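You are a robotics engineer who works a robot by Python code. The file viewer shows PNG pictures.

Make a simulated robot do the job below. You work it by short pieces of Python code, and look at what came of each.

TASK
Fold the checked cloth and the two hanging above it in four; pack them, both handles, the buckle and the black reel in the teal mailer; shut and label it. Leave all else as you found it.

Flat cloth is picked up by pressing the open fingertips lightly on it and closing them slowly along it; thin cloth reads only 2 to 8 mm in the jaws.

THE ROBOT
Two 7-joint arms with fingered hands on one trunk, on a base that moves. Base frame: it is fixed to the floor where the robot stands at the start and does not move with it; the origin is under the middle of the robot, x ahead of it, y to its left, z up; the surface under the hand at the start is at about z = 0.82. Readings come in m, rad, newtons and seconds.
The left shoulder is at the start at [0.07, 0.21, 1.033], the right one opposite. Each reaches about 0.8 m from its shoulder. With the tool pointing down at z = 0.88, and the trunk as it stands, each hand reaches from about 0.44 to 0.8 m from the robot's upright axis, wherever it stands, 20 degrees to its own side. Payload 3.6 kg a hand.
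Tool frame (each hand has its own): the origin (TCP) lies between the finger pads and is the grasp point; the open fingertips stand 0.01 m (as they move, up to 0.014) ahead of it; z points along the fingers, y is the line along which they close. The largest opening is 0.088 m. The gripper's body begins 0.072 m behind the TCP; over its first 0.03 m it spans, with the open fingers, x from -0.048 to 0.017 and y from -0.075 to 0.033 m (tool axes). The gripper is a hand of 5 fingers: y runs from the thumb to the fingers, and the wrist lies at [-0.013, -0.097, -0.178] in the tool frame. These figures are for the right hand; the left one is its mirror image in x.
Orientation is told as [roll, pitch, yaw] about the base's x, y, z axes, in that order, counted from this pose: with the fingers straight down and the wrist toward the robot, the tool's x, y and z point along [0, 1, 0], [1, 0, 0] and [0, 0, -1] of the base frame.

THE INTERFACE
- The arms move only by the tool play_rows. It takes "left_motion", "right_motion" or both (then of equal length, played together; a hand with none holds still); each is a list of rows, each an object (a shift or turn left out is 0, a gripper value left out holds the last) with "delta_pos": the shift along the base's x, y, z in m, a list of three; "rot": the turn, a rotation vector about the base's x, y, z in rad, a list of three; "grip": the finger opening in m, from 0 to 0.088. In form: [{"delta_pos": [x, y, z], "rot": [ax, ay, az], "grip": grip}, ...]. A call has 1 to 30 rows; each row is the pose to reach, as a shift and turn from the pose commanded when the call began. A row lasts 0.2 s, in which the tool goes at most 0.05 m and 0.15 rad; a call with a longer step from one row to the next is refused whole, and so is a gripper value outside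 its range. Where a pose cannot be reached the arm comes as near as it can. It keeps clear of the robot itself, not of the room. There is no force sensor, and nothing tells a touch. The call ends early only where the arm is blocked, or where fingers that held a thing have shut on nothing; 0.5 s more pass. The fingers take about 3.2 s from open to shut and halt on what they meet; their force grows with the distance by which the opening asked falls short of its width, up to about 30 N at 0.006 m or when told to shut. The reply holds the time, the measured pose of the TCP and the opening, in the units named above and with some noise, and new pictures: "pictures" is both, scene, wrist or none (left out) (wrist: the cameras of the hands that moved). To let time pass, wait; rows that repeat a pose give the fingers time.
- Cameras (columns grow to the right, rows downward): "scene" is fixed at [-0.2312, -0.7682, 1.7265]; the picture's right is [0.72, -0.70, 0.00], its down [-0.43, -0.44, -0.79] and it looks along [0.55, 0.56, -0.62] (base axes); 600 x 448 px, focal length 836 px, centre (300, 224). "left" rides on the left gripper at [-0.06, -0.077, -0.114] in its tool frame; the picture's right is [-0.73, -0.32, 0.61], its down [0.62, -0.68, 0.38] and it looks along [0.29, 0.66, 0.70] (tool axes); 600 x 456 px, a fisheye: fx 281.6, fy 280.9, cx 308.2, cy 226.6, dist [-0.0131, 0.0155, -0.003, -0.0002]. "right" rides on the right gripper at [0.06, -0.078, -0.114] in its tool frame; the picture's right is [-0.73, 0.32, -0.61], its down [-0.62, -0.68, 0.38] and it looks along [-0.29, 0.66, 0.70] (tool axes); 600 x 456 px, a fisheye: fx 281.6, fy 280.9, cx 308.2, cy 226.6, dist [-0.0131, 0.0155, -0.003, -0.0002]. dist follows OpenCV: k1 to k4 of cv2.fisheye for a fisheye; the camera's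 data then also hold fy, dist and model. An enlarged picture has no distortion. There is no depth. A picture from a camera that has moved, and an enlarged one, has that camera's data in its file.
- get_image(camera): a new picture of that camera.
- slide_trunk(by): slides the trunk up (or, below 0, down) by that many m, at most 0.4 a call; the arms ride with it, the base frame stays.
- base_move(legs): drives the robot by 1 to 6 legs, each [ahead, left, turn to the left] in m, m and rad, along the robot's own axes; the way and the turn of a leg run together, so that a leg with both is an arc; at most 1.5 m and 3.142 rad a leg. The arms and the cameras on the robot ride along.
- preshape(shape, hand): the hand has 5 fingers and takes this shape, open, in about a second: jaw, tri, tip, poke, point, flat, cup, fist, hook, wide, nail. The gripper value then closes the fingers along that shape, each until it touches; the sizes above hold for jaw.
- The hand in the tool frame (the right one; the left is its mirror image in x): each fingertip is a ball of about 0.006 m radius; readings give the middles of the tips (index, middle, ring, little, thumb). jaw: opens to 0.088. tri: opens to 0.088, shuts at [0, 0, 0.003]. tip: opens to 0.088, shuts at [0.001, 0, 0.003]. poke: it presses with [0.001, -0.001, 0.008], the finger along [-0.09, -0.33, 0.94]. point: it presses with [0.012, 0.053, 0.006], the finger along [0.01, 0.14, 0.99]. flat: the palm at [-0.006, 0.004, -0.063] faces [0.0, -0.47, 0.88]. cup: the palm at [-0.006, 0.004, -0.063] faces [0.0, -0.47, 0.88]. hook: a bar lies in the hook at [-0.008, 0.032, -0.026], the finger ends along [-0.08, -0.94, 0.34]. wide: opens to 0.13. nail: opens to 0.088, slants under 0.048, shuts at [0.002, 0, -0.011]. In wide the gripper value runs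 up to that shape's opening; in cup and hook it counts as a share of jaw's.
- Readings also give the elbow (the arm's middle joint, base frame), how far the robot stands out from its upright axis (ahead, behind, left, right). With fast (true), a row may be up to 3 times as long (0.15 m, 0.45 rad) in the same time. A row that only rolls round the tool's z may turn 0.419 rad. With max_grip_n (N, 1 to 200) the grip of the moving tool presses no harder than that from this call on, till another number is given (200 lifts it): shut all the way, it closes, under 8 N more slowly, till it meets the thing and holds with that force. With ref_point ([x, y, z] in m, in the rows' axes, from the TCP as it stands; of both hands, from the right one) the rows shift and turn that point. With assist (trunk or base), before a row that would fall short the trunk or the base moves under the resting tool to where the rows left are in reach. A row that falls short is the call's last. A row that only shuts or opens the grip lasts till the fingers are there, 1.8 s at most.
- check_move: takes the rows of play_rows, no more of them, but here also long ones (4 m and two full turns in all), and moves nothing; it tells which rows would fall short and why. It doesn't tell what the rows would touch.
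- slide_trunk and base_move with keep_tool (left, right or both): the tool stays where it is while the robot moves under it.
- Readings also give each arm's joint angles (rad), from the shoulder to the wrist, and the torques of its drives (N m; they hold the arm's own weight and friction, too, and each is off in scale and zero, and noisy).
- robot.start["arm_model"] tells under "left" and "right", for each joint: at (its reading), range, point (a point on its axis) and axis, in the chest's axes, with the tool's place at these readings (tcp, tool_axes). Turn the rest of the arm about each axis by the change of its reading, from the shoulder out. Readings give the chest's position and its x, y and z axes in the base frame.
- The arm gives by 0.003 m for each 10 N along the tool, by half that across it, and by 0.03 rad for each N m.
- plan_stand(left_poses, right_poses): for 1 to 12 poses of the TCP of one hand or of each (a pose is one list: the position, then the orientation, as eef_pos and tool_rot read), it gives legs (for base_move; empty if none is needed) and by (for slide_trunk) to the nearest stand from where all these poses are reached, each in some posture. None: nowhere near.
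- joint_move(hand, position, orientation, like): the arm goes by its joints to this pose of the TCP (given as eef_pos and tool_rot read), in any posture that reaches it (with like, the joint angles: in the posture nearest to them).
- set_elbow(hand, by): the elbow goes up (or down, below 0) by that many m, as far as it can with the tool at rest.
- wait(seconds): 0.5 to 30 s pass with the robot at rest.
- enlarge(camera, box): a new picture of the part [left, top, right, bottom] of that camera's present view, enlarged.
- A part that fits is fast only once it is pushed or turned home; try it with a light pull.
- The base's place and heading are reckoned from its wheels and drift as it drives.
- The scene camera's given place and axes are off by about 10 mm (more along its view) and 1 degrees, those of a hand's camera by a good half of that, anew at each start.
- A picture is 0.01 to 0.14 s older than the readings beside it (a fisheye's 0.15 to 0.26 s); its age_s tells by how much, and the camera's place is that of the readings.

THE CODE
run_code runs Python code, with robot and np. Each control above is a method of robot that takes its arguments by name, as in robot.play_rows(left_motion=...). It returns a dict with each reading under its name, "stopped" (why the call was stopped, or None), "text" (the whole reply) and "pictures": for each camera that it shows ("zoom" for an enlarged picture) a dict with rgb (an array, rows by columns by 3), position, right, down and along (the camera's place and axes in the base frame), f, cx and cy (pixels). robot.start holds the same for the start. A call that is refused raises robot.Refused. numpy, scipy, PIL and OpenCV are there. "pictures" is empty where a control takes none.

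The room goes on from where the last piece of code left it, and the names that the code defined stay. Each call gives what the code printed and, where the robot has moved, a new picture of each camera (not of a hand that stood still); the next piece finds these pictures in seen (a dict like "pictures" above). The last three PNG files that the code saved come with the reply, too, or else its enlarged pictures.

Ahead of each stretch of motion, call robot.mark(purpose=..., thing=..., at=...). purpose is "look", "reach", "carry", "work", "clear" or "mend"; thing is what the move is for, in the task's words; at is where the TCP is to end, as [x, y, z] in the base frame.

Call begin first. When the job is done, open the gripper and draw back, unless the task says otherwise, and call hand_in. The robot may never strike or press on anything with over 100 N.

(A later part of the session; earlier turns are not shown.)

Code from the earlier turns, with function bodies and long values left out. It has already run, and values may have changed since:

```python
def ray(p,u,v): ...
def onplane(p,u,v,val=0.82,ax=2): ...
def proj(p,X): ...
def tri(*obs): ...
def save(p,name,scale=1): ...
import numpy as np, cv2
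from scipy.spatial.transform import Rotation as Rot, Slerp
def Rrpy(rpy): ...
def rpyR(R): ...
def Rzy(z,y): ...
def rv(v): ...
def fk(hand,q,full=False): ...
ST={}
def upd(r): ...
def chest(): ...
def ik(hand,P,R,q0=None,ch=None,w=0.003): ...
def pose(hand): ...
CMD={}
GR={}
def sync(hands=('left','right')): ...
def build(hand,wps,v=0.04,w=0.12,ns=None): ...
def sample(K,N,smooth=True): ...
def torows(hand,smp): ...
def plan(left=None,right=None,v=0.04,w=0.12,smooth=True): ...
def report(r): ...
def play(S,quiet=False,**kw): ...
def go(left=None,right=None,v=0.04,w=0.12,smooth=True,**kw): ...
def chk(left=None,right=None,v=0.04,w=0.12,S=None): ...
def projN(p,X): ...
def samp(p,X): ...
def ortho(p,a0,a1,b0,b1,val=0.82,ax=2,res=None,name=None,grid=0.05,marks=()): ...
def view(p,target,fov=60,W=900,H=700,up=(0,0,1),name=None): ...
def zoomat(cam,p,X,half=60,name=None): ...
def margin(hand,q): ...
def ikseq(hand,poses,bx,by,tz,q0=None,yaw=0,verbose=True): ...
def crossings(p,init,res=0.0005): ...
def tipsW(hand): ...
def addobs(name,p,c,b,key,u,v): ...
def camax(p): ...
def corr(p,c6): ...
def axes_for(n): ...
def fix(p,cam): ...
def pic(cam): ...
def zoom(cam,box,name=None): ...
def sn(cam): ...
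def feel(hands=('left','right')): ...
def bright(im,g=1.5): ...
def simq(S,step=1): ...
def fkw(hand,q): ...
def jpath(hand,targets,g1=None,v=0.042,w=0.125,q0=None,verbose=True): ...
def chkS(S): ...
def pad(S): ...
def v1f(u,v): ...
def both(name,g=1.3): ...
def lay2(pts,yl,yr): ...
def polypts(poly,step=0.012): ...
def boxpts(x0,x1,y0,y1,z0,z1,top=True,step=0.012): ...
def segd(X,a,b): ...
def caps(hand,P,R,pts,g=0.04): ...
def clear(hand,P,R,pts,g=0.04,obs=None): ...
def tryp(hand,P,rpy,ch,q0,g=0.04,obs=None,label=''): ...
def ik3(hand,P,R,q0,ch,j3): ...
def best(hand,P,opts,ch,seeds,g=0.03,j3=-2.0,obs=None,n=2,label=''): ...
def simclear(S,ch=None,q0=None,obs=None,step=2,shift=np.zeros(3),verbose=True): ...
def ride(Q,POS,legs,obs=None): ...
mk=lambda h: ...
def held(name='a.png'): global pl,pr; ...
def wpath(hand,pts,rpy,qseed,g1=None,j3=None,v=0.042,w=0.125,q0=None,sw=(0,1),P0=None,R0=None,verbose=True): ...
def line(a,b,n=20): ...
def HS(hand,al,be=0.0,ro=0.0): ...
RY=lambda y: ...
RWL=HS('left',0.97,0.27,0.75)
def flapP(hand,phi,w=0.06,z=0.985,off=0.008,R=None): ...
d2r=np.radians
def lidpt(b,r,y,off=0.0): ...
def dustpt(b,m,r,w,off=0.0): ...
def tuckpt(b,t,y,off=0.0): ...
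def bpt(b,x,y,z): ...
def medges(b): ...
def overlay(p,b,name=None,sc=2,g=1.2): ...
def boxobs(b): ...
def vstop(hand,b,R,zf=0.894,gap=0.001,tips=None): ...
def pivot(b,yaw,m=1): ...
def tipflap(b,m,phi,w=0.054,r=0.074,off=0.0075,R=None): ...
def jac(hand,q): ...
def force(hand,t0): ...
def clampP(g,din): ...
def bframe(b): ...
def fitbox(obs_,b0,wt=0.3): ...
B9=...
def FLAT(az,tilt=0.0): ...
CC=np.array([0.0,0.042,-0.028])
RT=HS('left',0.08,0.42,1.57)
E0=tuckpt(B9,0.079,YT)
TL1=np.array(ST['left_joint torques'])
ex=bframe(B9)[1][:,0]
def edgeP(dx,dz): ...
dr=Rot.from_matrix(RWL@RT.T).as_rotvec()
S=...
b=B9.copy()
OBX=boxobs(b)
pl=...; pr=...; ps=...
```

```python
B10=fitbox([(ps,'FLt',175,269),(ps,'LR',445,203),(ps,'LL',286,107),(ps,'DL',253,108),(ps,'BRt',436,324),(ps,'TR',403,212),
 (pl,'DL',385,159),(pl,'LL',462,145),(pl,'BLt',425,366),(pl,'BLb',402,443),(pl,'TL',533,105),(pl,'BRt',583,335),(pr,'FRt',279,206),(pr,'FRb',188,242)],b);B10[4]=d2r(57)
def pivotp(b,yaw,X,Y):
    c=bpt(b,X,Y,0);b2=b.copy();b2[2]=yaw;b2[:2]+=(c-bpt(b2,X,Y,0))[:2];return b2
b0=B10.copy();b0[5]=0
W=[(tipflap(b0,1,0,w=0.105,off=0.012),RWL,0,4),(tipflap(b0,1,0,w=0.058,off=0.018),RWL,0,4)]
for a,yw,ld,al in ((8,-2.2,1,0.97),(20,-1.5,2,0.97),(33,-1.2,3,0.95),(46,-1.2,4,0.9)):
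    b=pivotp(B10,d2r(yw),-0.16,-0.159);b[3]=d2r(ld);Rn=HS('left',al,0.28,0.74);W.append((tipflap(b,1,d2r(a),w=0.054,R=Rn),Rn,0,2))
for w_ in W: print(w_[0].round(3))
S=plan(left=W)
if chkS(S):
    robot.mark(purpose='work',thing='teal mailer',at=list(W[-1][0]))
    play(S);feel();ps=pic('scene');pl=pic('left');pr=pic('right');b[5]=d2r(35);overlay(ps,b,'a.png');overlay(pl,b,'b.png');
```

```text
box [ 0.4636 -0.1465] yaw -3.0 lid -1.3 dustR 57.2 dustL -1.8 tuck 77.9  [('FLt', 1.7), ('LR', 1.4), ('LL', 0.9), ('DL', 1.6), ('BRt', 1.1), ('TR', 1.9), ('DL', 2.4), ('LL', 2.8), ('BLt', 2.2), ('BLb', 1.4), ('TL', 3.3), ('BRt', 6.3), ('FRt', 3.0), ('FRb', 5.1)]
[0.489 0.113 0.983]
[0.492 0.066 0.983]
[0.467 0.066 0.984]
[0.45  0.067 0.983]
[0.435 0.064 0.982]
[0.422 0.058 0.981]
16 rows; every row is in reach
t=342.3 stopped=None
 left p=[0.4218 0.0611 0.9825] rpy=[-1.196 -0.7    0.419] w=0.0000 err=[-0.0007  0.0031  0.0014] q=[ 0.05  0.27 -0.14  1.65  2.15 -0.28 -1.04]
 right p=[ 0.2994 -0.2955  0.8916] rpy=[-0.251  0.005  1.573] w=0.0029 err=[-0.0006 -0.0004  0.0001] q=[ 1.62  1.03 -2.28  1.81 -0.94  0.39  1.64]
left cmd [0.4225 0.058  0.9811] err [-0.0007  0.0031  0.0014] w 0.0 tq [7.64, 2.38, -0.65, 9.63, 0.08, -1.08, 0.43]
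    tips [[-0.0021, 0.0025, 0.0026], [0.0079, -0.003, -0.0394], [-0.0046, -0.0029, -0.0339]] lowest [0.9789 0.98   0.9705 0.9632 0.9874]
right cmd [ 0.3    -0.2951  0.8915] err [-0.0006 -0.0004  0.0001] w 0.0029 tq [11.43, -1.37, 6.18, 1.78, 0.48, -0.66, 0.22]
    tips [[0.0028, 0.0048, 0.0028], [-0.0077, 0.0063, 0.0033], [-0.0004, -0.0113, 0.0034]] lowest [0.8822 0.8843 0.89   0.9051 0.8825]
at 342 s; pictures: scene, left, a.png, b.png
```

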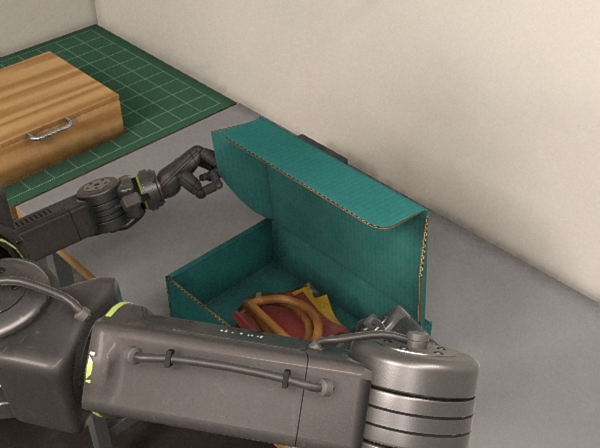

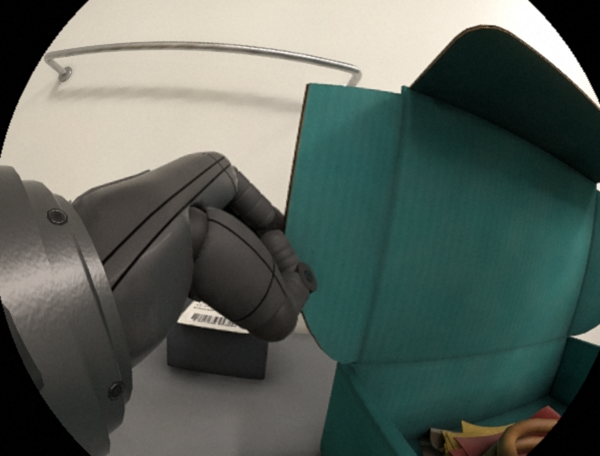

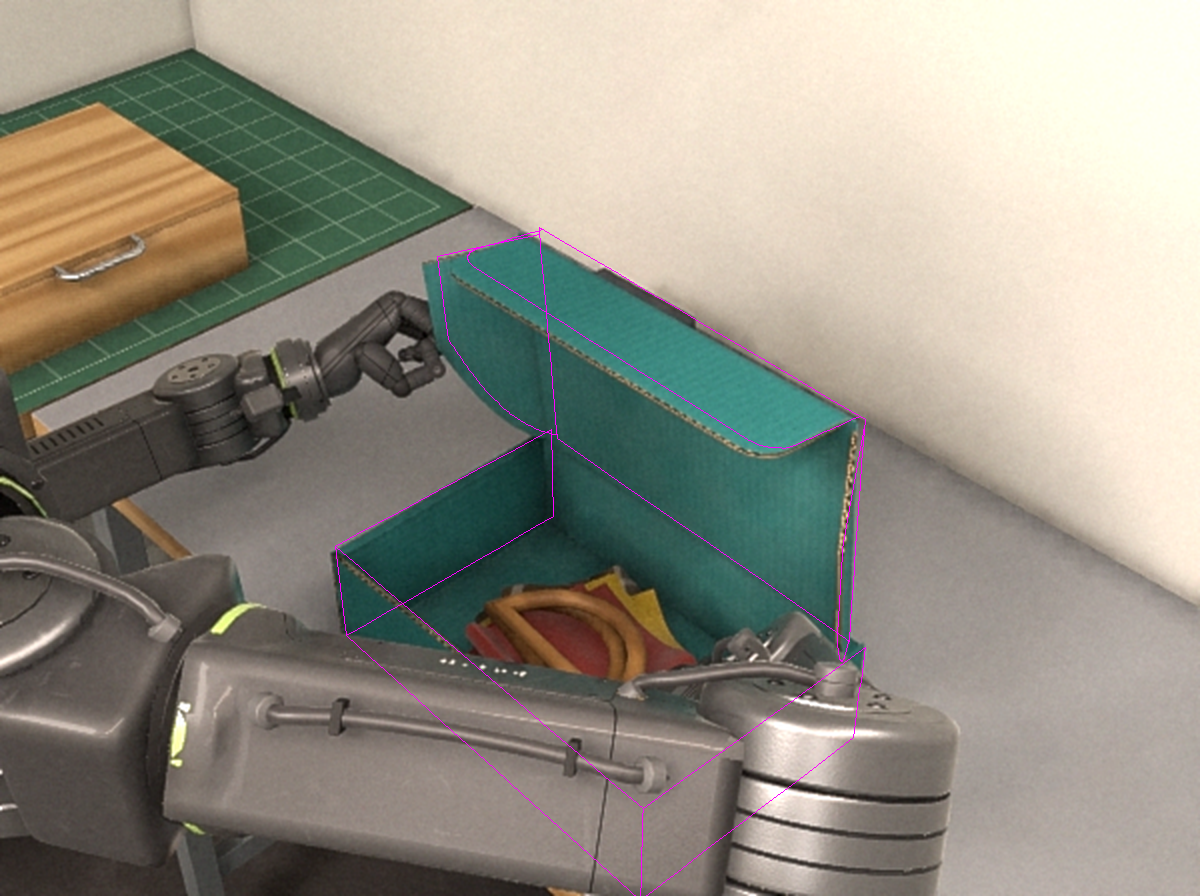

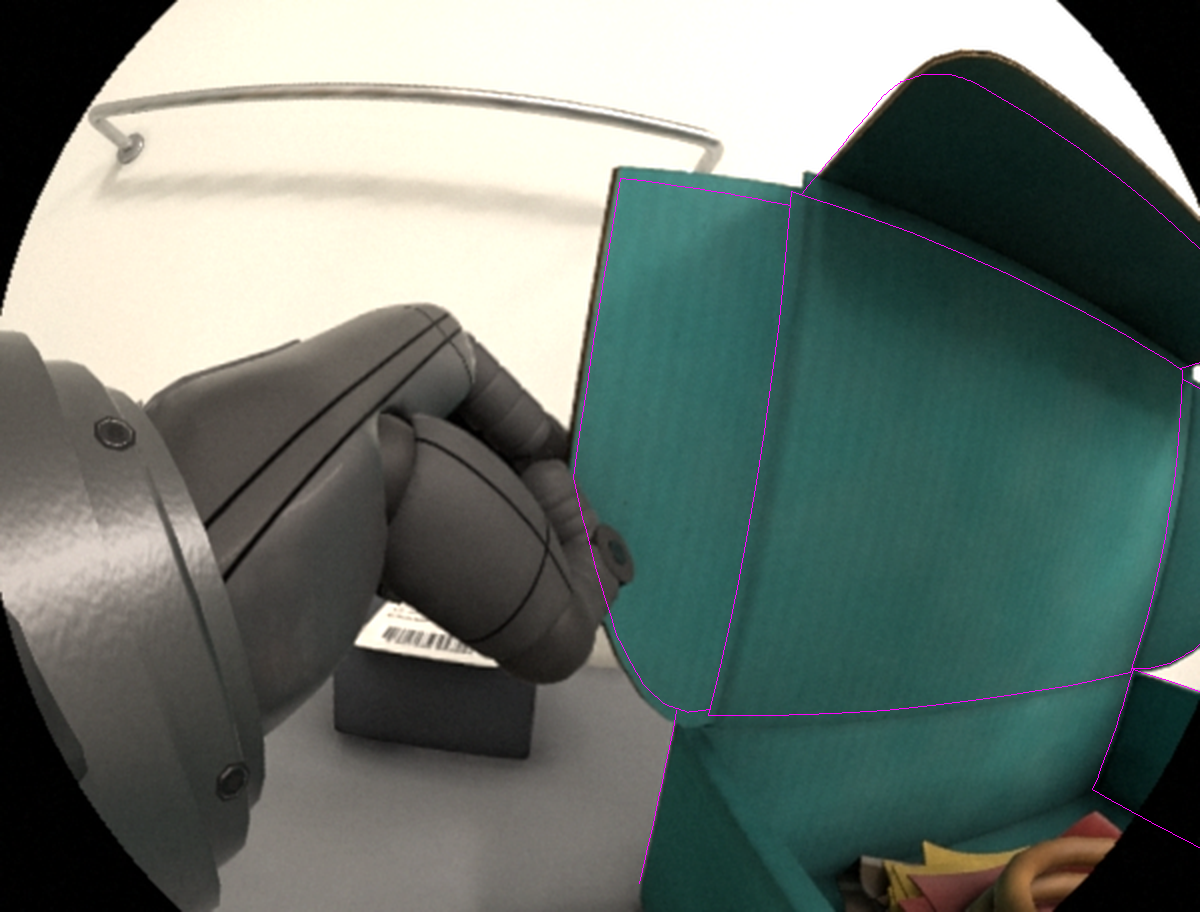

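```python
B11=fitbox([(ps,'FLt',167,277),(ps,'LR',430,211),(ps,'DL',212,131),(ps,'BRt',432,322),(ps,'TR',383,228),
 (pl,'DL',307,84),(pl,'LL',403,87),(pl,'BLt',338,362),(pl,'TL',480,27),(pl,'BRt',568,336),(pr,'FRt',279,206)],b);B11[4]=d2r(57)
print(tipsW('left')[0],[dustpt(B11,1,0.075,w,0.0075).round(4) for w in (0.045,0.05,0.055)])
W=[]
for a,al in ((47,0.86),(60,0.8),(74,0.76),(87,0.74),(99,0.74)):
    b=B11.copy();b[3]=d2r(6);b[1]-=0.003;Rn=HS('left',al,0.28,0.73);P=tipflap(b,1,d2r(a),w=0.05,r=0.075,R=Rn);W.append((P,Rn,0,2));print(a,P.round(4))
RWL2=Rn;S=plan(left=W)
if chkS(S):
    play(S);feel();ps=pic('scene');pl=pic('left');pr=pic('right');b[5]=d2r(97);overlay(ps,b,'a.png');overlay(pl,b,'b.png');
```

```text
box [ 0.4548 -0.1401] yaw -0.1 lid 6.0 dustR 57.0 dustL 31.1 tuck 76.9  [('FLt', 1.8), ('LR', 1.7), ('DL', 0.4), ('BRt', 1.0), ('TR', 0.9), ('DL', 1.0), ('LL', 0.7), ('BLt', 2.1), ('TL', 1.0), ('BRt', 2.6), ('FRt', 4.4)]
[0.4243 0.0587 0.9849] [array([0.4304, 0.0544, 0.9838]), array([0.4279, 0.0587, 0.9835]), array([0.4253, 0.0629, 0.9833])]
47 [0.4139 0.0522 0.9809]
60 [0.4056 0.044  0.9801]
74 [0.3991 0.0334 0.9794]
87 [0.3955 0.0225 0.979 ]
99 [0.3945 0.012  0.9789]
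10 rows; every row is in reach
t=344.8 stopped=None
 left p=[0.3936 0.0143 0.9802] rpy=[-1.202 -0.695  0.588] w=0.0000 err=[-0.0009  0.0023  0.0013] q=[-0.09  0.05 -0.16  1.79  2.02 -0.1  -1.16]
 right p=[ 0.2997 -0.2955  0.8919] rpy=[-0.253  0.004  1.573] w=0.0023 err=[-0.0003 -0.0004  0.0004] q=[ 1.62  1.03 -2.28  1.81 -0.94  0.39  1.64]
left cmd [0.3945 0.012  0.9789] err [-0.0009  0.0023  0.0013] w 0.0 tq [6.11, 0.6, -1.35, 9.07, 0.0, -0.65, 0.42]
    tips [[-0.0022, -0.0027, 0.0027], [0.0079, -0.003, -0.0394], [-0.0056, -0.0028, -0.0354]] lowest [0.9733 0.9775 0.968  0.9606 0.9862]
right cmd [ 0.3    -0.2951  0.8915] err [-0.0003 -0.0004  0.0004] w 0.0023 tq [10.32, -1.91, 5.55, 1.05, 0.46, -0.43, 0.2]
    tips [[0.0051, 0.0054, 0.0027], [-0.0081, 0.0077, 0.0032], [-0.0004, -0.0113, 0.0034]] lowest [0.882  0.8848 0.8905 0.9039 0.8828]
at 345 s; pictures: scene, left, a.png, b.png
```

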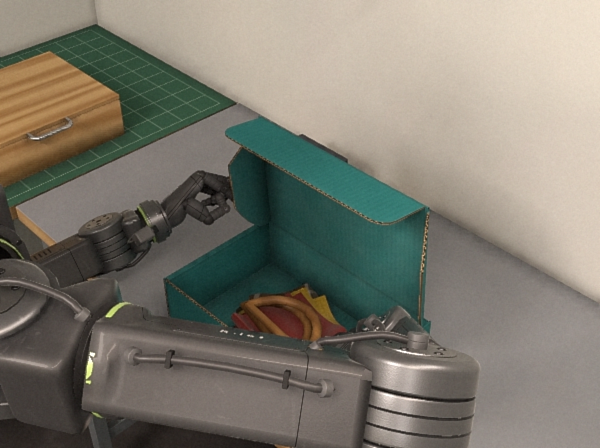

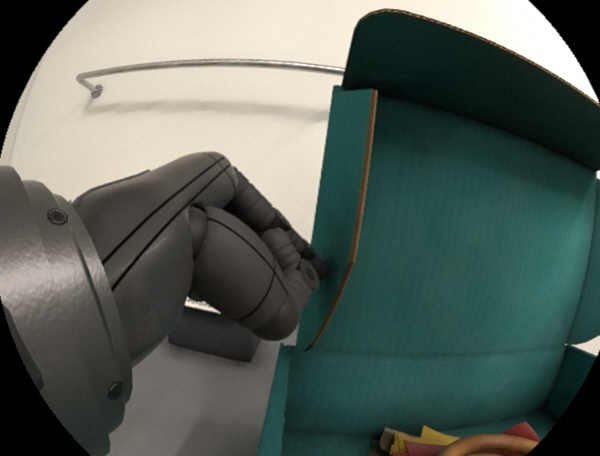

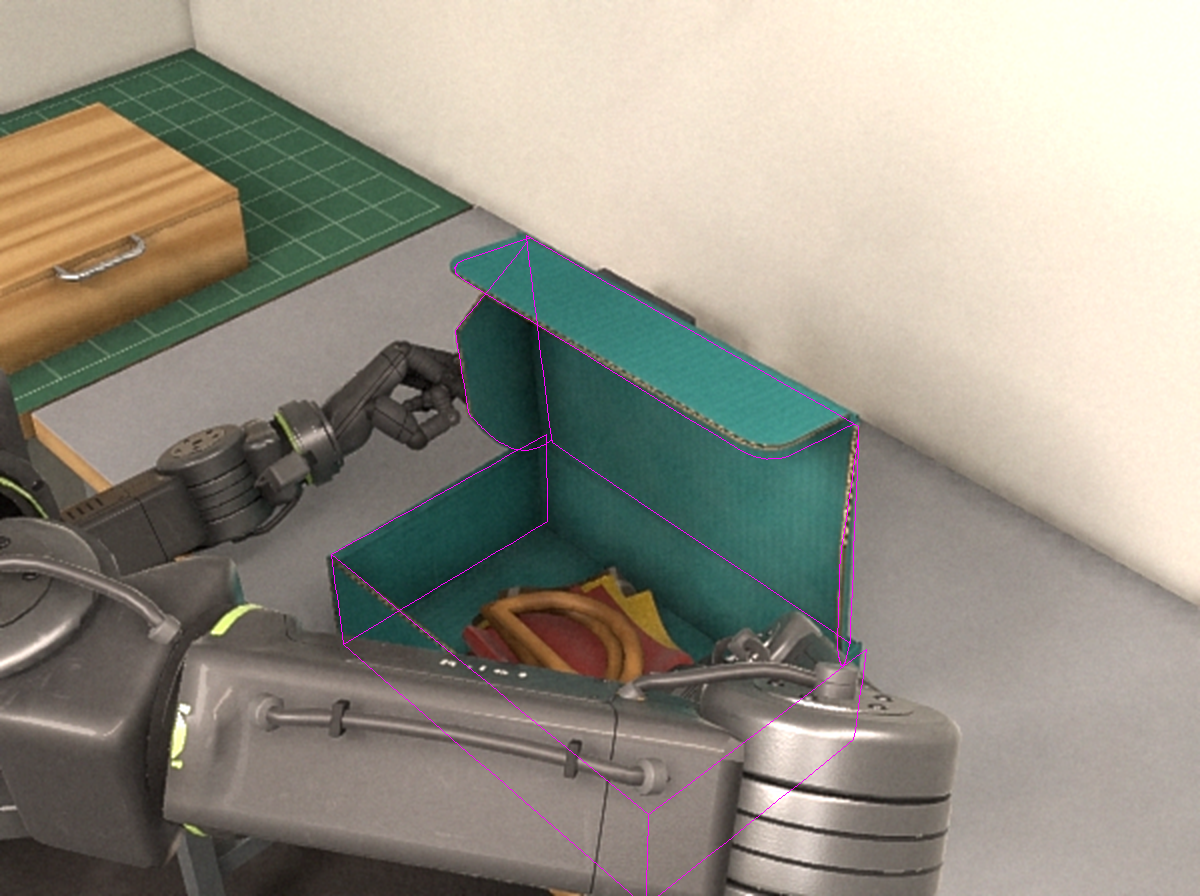

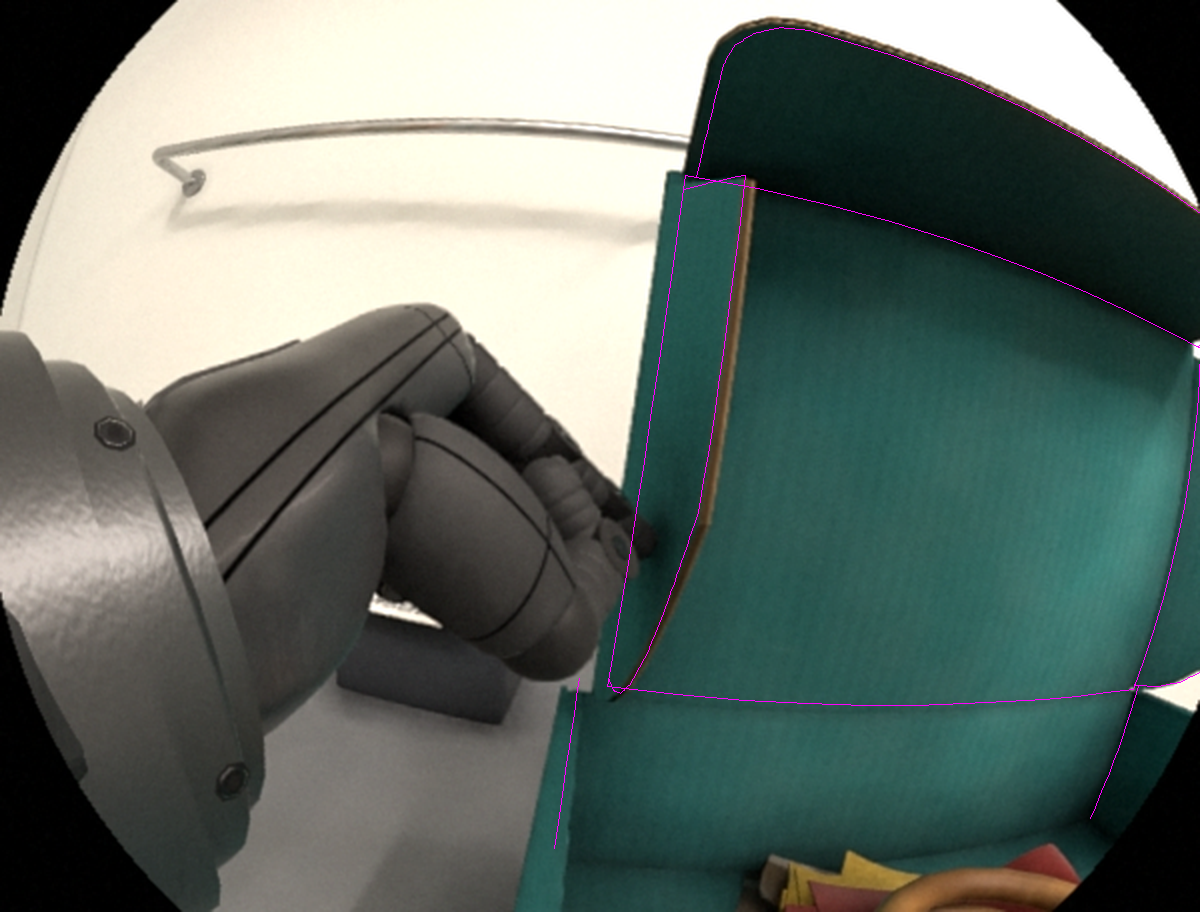

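```python
B12=fitbox([(ps,'FLt',164,278),(ps,'LR',429,208),(ps,'LL',262,117),(ps,'DL',228,165),(ps,'BRt',431,322),(ps,'TR',383,223),
 (pl,'DL',375,91),(pl,'DL2',353,262),(pl,'LL',335,86),(pl,'BLt',282,344),(pl,'TL',378,12),(pl,'BRt',568,344)],b);B12[4]=d2r(57)
RQ={'right':HS('right',1.02,0.28,0.74),'left':HS('left',1.02,0.28,0.74)}
bb=B12.copy();bb[3]=0;bb[5]=d2r(47)
RR_,WW=0.168,0.029
def tp(b,m,phi,w=WW,r=RR_,off=0.0075): return tipflap(b,m,phi,w=w,r=r,off=off,R=RQ['right' if m<0 else 'left'])
PL0=tp(bb,1,d2r(47),w=0.033,off=0.02);PR0=tp(bb,-1,d2r(57),w=0.031,off=0.02);print(PL0,PR0)
Pn=pose('left')[0]
SL=plan(left=[(Pn+[0.008,0.045,0.0],RWL2,0,3),(Pn+[0.03,0.075,0.035],None,0,3),(PL0+[-0.005,0.015,-0.01],RQ['left'],0,3),(PL0,RQ['left'],0,2)])
chkS(SL);simclear(SL,obs=boxobs(bb))
for h,m in (('left',1),('right',-1)):
    q=np.array([0.4,0.3,-0.5,1.7,2.2,0.1,-1.2]) if m>0 else np.array([1.2,1.0,-1.9,1.4,1.35,0.9,0.9])
    for th in (0,20,40,60,76):
        b=bb.copy();b[3]=d2r(th);P=tp(b,m,d2r(97));q,e,a=ik(h,P,RQ[h],q);print(h,th,P.round(3),q.round(2),round(e,4))
```

```text
box [ 0.4532 -0.139 ] yaw 0.7 lid 5.4 dustR 57.0 dustL 100.2 tuck 74.7  [('FLt', 0.6), ('LR', 1.9), ('LL', 1.1), ('DL', 0.5), ('BRt', 0.6), ('TR', 1.1), ('DL', 2.9), ('DL2', 3.1), ('LL', 2.2), ('BLt', 3.7), ('TL', 3.3), ('BRt', 1.7)]
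[0.439  0.0539 1.0776] [ 0.4391 -0.3287  1.0776]
11 rows; every row is in reach
left maxerr 0.000 minmargin 0.47 q [ 0.31  0.65 -0.47  1.78  2.31 -0.03 -0.77] el [0.02 0.31 1.03] {'box': (0.044, 'thumb2', 0), 'lid': (0.03, 'thumb', 10), 'dL': (-0.008, 'fing2', 1), 'tuck': (0.041, 'fing', 10)}
left 0 [0.42  0.02  1.078] [ 0.31  0.64 -0.55  1.86  2.47  0.08 -0.97] 0.0
left 20 [0.365 0.02  1.057] [ 0.07  0.62 -0.44  2.01  2.41  0.07 -1.01] 0.0
left 40 [0.319 0.019 1.019] [-0.17  0.48 -0.29  2.05  2.35 -0.08 -1.13] 0.0
left 60 [0.29  0.019 0.968] [-0.32  0.31 -0.18  1.96  2.36 -0.31 -1.3 ] 0.0
left 76 [0.28  0.019 0.921] [-0.34  0.2  -0.12  1.81  2.39 -0.48 -1.43] 0.0
right 0 [ 0.424 -0.299  1.078] [ 1.28  1.14 -1.87  1.71  1.47  0.71  0.7 ] 0.0
right 20 [ 0.368 -0.3    1.057] [ 1.21  1.25 -1.91  1.86  1.47  0.79  0.59] 0.0
right 40 [ 0.323 -0.3    1.019] [ 1.11  1.27 -1.97  1.9   1.42  0.92  0.54] 0.0
right 60 [ 0.294 -0.301  0.968] [ 0.99  1.21 -2.01  1.81  1.38  1.08  0.52] 0.0
right 76 [ 0.284 -0.301  0.921] [ 0.89  1.1  -2.03  1.67  1.36  1.19  0.54] 0.0
at 345 s; pictures: scene
```

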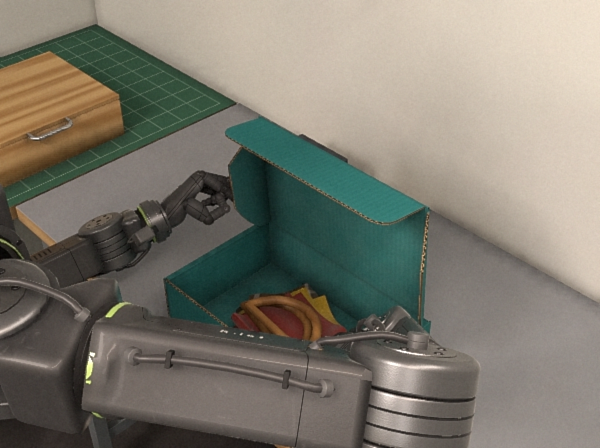

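```python
RQ={'right':HS('right',1.2,0.28,0.74),'left':HS('left',1.2,0.28,0.74)}
def tipat(b,m,X,Yout,z): 
    R=RQ['right' if m<0 else 'left'];return bpt(b,X,m*(0.152+Yout),z)-R@(np.array([0.0024,0.001,0.0035])*[-m,1,1])
PL0=tipat(bb,1,-0.018,0.075,1.078);PR0=tipat(bb,-1,-0.02,0.068,1.078)
Pn=pose('left')[0];Pr,Rr=CMD['right'];dr=Rot.from_matrix(RQ['right']@Rr.T).as_rotvec()
S=plan(left=[(Pn+[0.008,0.028,0.0],RWL2,0,2),(Pn+[0.02,0.062,0.0],RWL2,0,2),(Pn+[0.03,0.09,0.025],HS('left',0.95,0.28,0.74),0,3),(PL0,RQ['left'],0,5),(PL0,RQ['left'],0,14)],
       right=[(Pr,Rr,0,3),(Pr,Rr,0.03,5),(Pr+[-0.003,0,0.045],Rr,0.035,2),(Pr+[0.04,-0.07,0.115],rv(0.45*dr)@Rr,0.035,7),(PR0,RQ['right'],0.035,9)])
S['right']=[(P,R,0 if i<3 else 0.035) for i,(P,R,g) in enumerate(S['right'])]
Q=simclear(S,obs=boxobs(bb));print(Q)
if chkS(S):
    robot.mark(purpose='reach',thing='teal mailer',at=list(PR0))
    play(S);r=robot.preshape(shape='poke',hand='right');upd(r);GR['right']=0;feel()
    ps=pic('scene');pl=pic('left');pr=pic('right');overlay(ps,bb,'a.png');overlay(pl,bb,'b.png');overlay(pr,bb,'c.png');
```

```text
left maxerr 0.000 minmargin 0.46 q [ 0.28  0.6  -0.24  1.64  2.21 -0.47 -0.67] el [0.02 0.3  1.02] {'box': (0.041, 'wrist', 0), 'lid': (0.041, 'fing', 0), 'dL': (-0.009, 'fing2', 1)}
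right maxerr 0.000 minmargin 0.25 q [ 1.17  1.13 -1.69  1.35  0.81  0.82  1.41] el [ 0.05 -0.55  1.2 ] {'box': (-0.008, 'thumb', 0), 'dR': (0.007, 'fing', 22)}
{'left': array([ 0.2809,  0.6009, -0.2412,  1.6416,  2.2099, -0.4695, -0.6674]), 'right': array([ 1.1735,  1.1312, -1.6876,  1.3517,  0.808 ,  0.8241,  1.4087])}
32 rows; every row is in reach
t=352.3 stopped=None
 left p=[0.432  0.0937 1.0769] rpy=[-1.196 -0.7    0.12 ] w=0.0000 err=[0.0003 0.0018 0.0003] q=[ 0.28  0.64 -0.27  1.65  2.27 -0.45 -0.7 ]
 right p=[ 0.4356 -0.363   1.0766] rpy=[ 1.199 -0.709 -0.12 ] w=0.0348 err=[ 0.0002  0.0003 -0.    ] q=[ 1.07  1.14 -1.54  1.36  0.72  0.79  1.44]
left cmd [0.4317 0.0919 1.0766] err [0.0002 0.0018 0.0004] w 0.0 tq [11.44, 7.72, 2.93, 7.53, 0.27, 0.02, 0.42]
    tips [[-0.0033, -0.0035, 0.0011], [0.0079, -0.003, -0.0394], [-0.0054, -0.0027, -0.0338]] lowest [1.0708 1.0745 1.065  1.0577 1.0825]
right cmd [ 0.4354 -0.3633  1.0766] err [ 0.      0.0001 -0.    ] w 0.0 tq [10.83, 4.62, 6.24, 0.93, 0.3, 0.57, 0.08]
    tips [[0.001, 0.002, 0.0027], [-0.0077, -0.0026, -0.0359], [0.01, 0.0015, -0.0323]] lowest [1.0719 1.0734 1.0627 1.056  1.0876]
at 354 s; pictures: scene, right, left, a.png, b.png, c.png
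```

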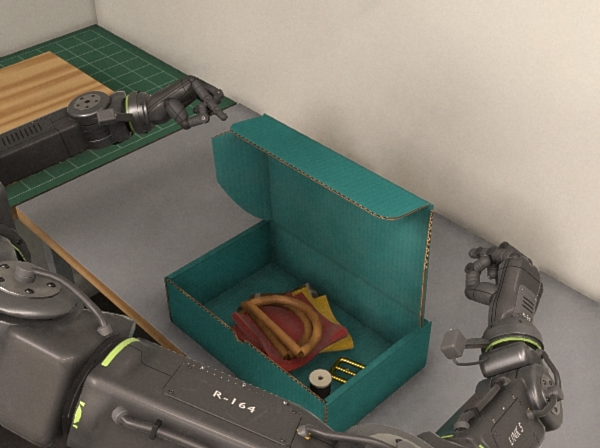

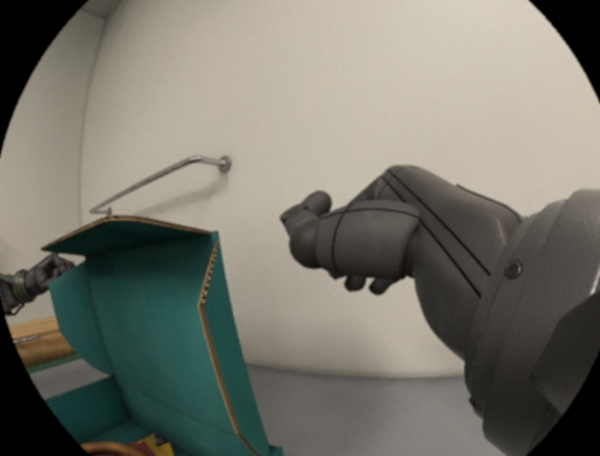

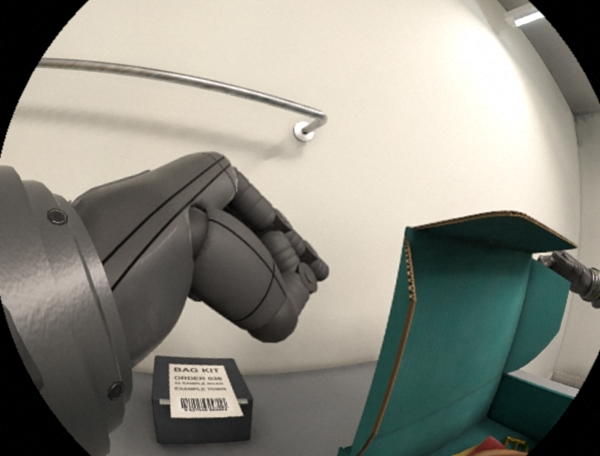

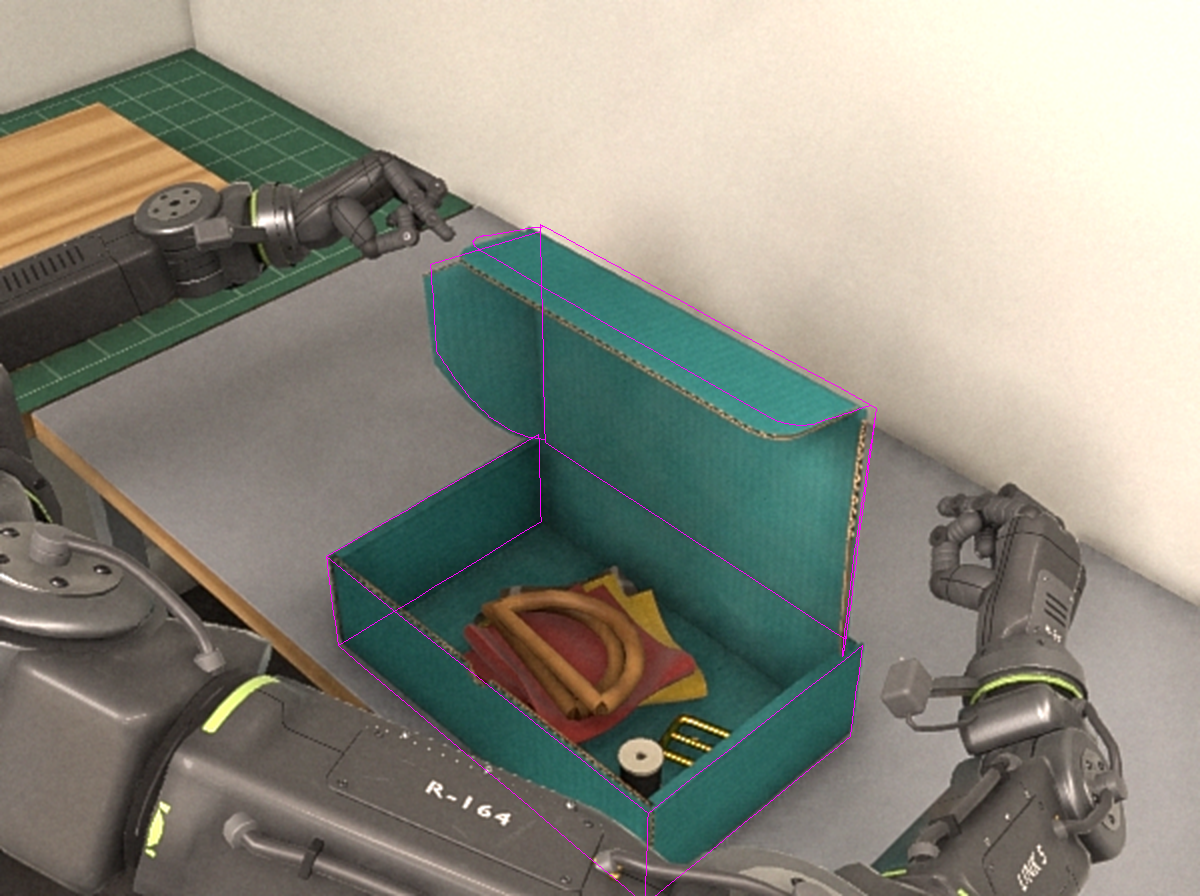

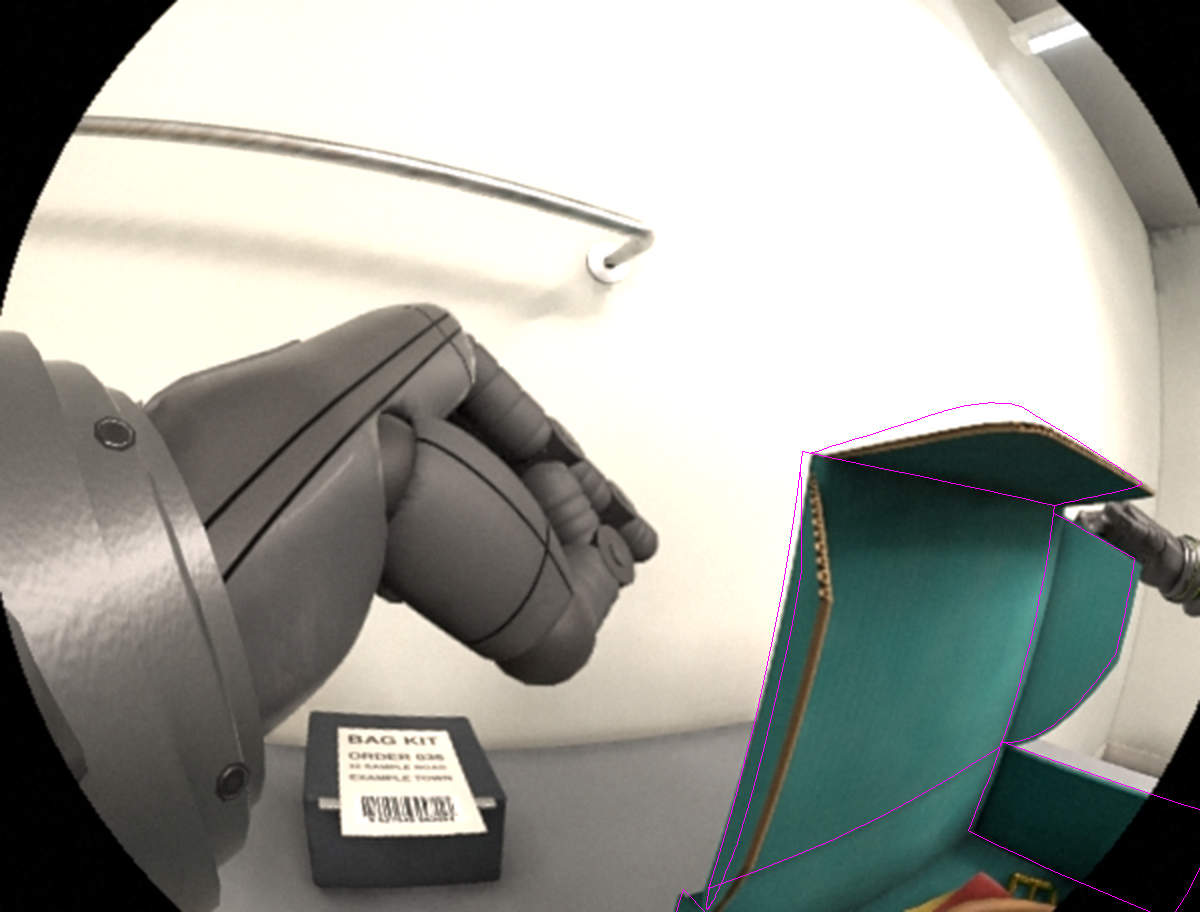

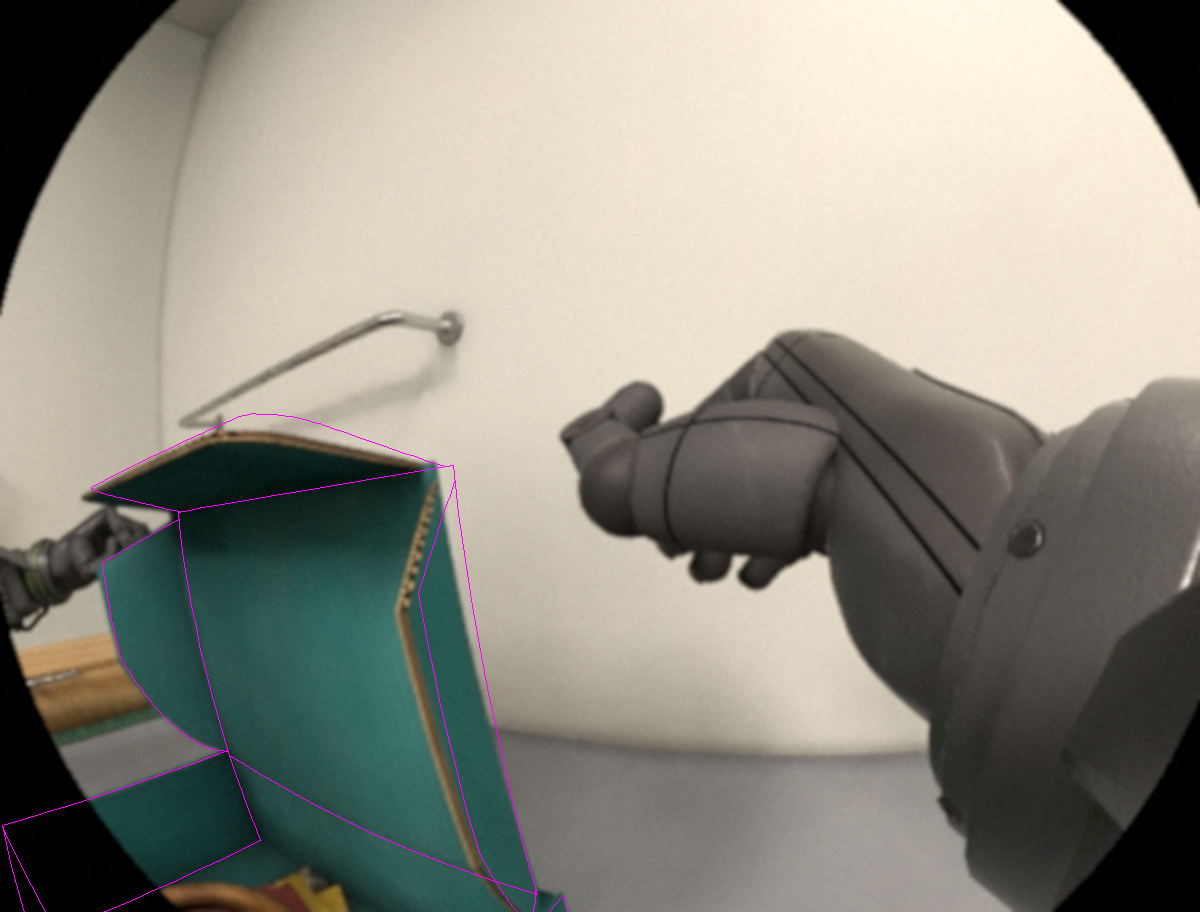

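```python
B13=fitbox([(ps,'FLt',165,278),(ps,'FLb',170,322),(ps,'FRt',326,405),(ps,'LR',433,205),(ps,'LL',265,114),(ps,'DL',212,137),(ps,'BRt',431,323),(ps,'BRb',426,367),(ps,'TR',388,218),(ps,'DR',424,268),
 (pl,'DL',413,300),(pl,'LL',407,228),(pl,'DR',571,282),(pl,'LR',527,253),(pl,'BRt',503,372),(pr,'DR',201,304),(pr,'LR',217,232),(pr,'DL',48,283),(pr,'BLt',113,376),(pr,'BRt',281,447),(pr,'LL',87,256)],bb)
TT={'left':np.array([-0.002,-0.002,0.002]),'right':np.array([0.002,-0.002,0.002])}
def ltip(b,h,r,Yout,w):
    m=1 if h=='left' else -1;return lidpt(b,r,m*(0.152+Yout),-w)-RQ[h]@TT[h]
b=B13.copy();b[3]=d2r(4)
WL=[(ltip(b,'left',0.166,0.055,0.014),RQ['left'],0,2),(ltip(b,'left',0.166,0.028,0.022),RQ['left'],0,3),(ltip(b,'left',0.166,0.012,0.028),RQ['left'],0,2),(ltip(b,'left',0.166,0.0005,0.031),RQ['left'],0,2)]
WR=[(ltip(b,'right',0.166,0.05,0.014),RQ['right'],0,2),(ltip(b,'right',0.166,0.026,0.021),RQ['right'],0,3),(ltip(b,'right',0.166,0.011,0.026),RQ['right'],0,2),(ltip(b,'right',0.166,0.0005,0.028),RQ['right'],0,2)]
S=plan(left=WL,right=WR);TL2=np.array(ST['left_joint torques']);TR2=np.array(ST['right_joint torques'])
if chkS(S):
    robot.mark(purpose='work',thing='teal mailer',at=list(WR[-1][0]))
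    play(S);feel();print(force('left',TL2),force('right',TR2))
    ps=pic('scene');pl=pic('left');pr=pic('right');b[4]=b[5]=d2r(95);overlay(ps,b,'a.png');overlay(pl,b,'b.png');overlay(pr,b,'c.png');
```

```text
box [ 0.4527 -0.138 ] yaw 0.7 lid 1.4 dustR 58.1 dustL 49.7 tuck 78.1  [('FLt', 1.8), ('FLb', 1.3), ('FRt', 1.9), ('LR', 1.1), ('LL', 1.4), ('DL', 1.2), ('BRt', 0.4), ('BRb', 1.3), ('TR', 1.5), ('DR', 0.4), ('DL', 3.6), ('LL', 1.6), ('DR', 2.3), ('LR', 5.4), ('BRt', 4.3), ('DR', 1.4), ('LR', 2.9), ('DL', 0.8), ('BLt', 2.1), ('BRt', 1.2), ('LL', 2.2)]
9 rows; every row is in reach
t=356.3 stopped=None
 left p=[0.4103 0.0194 1.0751] rpy=[-1.196 -0.702  0.12 ] w=0.0000 err=[0.0002 0.0026 0.0002] q=[ 0.29  0.62 -0.44  1.8   2.14 -0.22 -0.61]
 right p=[ 0.4174 -0.2958  1.0747] rpy=[ 1.199 -0.709 -0.124] w=0.0000 err=[ 0.0003 -0.0019 -0.0004] q=[ 1.02  1.14 -1.5   1.6   0.92  0.64  1.16]
left cmd [0.4101 0.0168 1.0749] err [0.0002 0.0026 0.0002] w 0.0 tq [10.82, 4.85, 2.38, 8.84, 0.16, -0.28, 0.44]
    tips [[-0.0021, -0.0011, 0.0027], [0.0079, -0.003, -0.0394], [-0.0054, -0.0027, -0.0338]] lowest [1.0691 1.0726 1.0631 1.0558 1.0806]
right cmd [ 0.4171 -0.2939  1.0751] err [ 0.0003 -0.0019 -0.0004] w 0.0 tq [9.96, 1.74, 6.32, 3.43, -0.11, 0.76, 0.11]
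    tips [[0.002, 0.0009, 0.0031], [-0.0082, -0.002, -0.0387], [0.0052, -0.003, -0.0345]] lowest [1.0698 1.0723 1.0627 1.0565 1.0799]
[ 2.4 -5.4  0.4] [-0.4  5.7 -0. ]
at 356 s; pictures: scene, right, left, a.png, b.png, c.png
```

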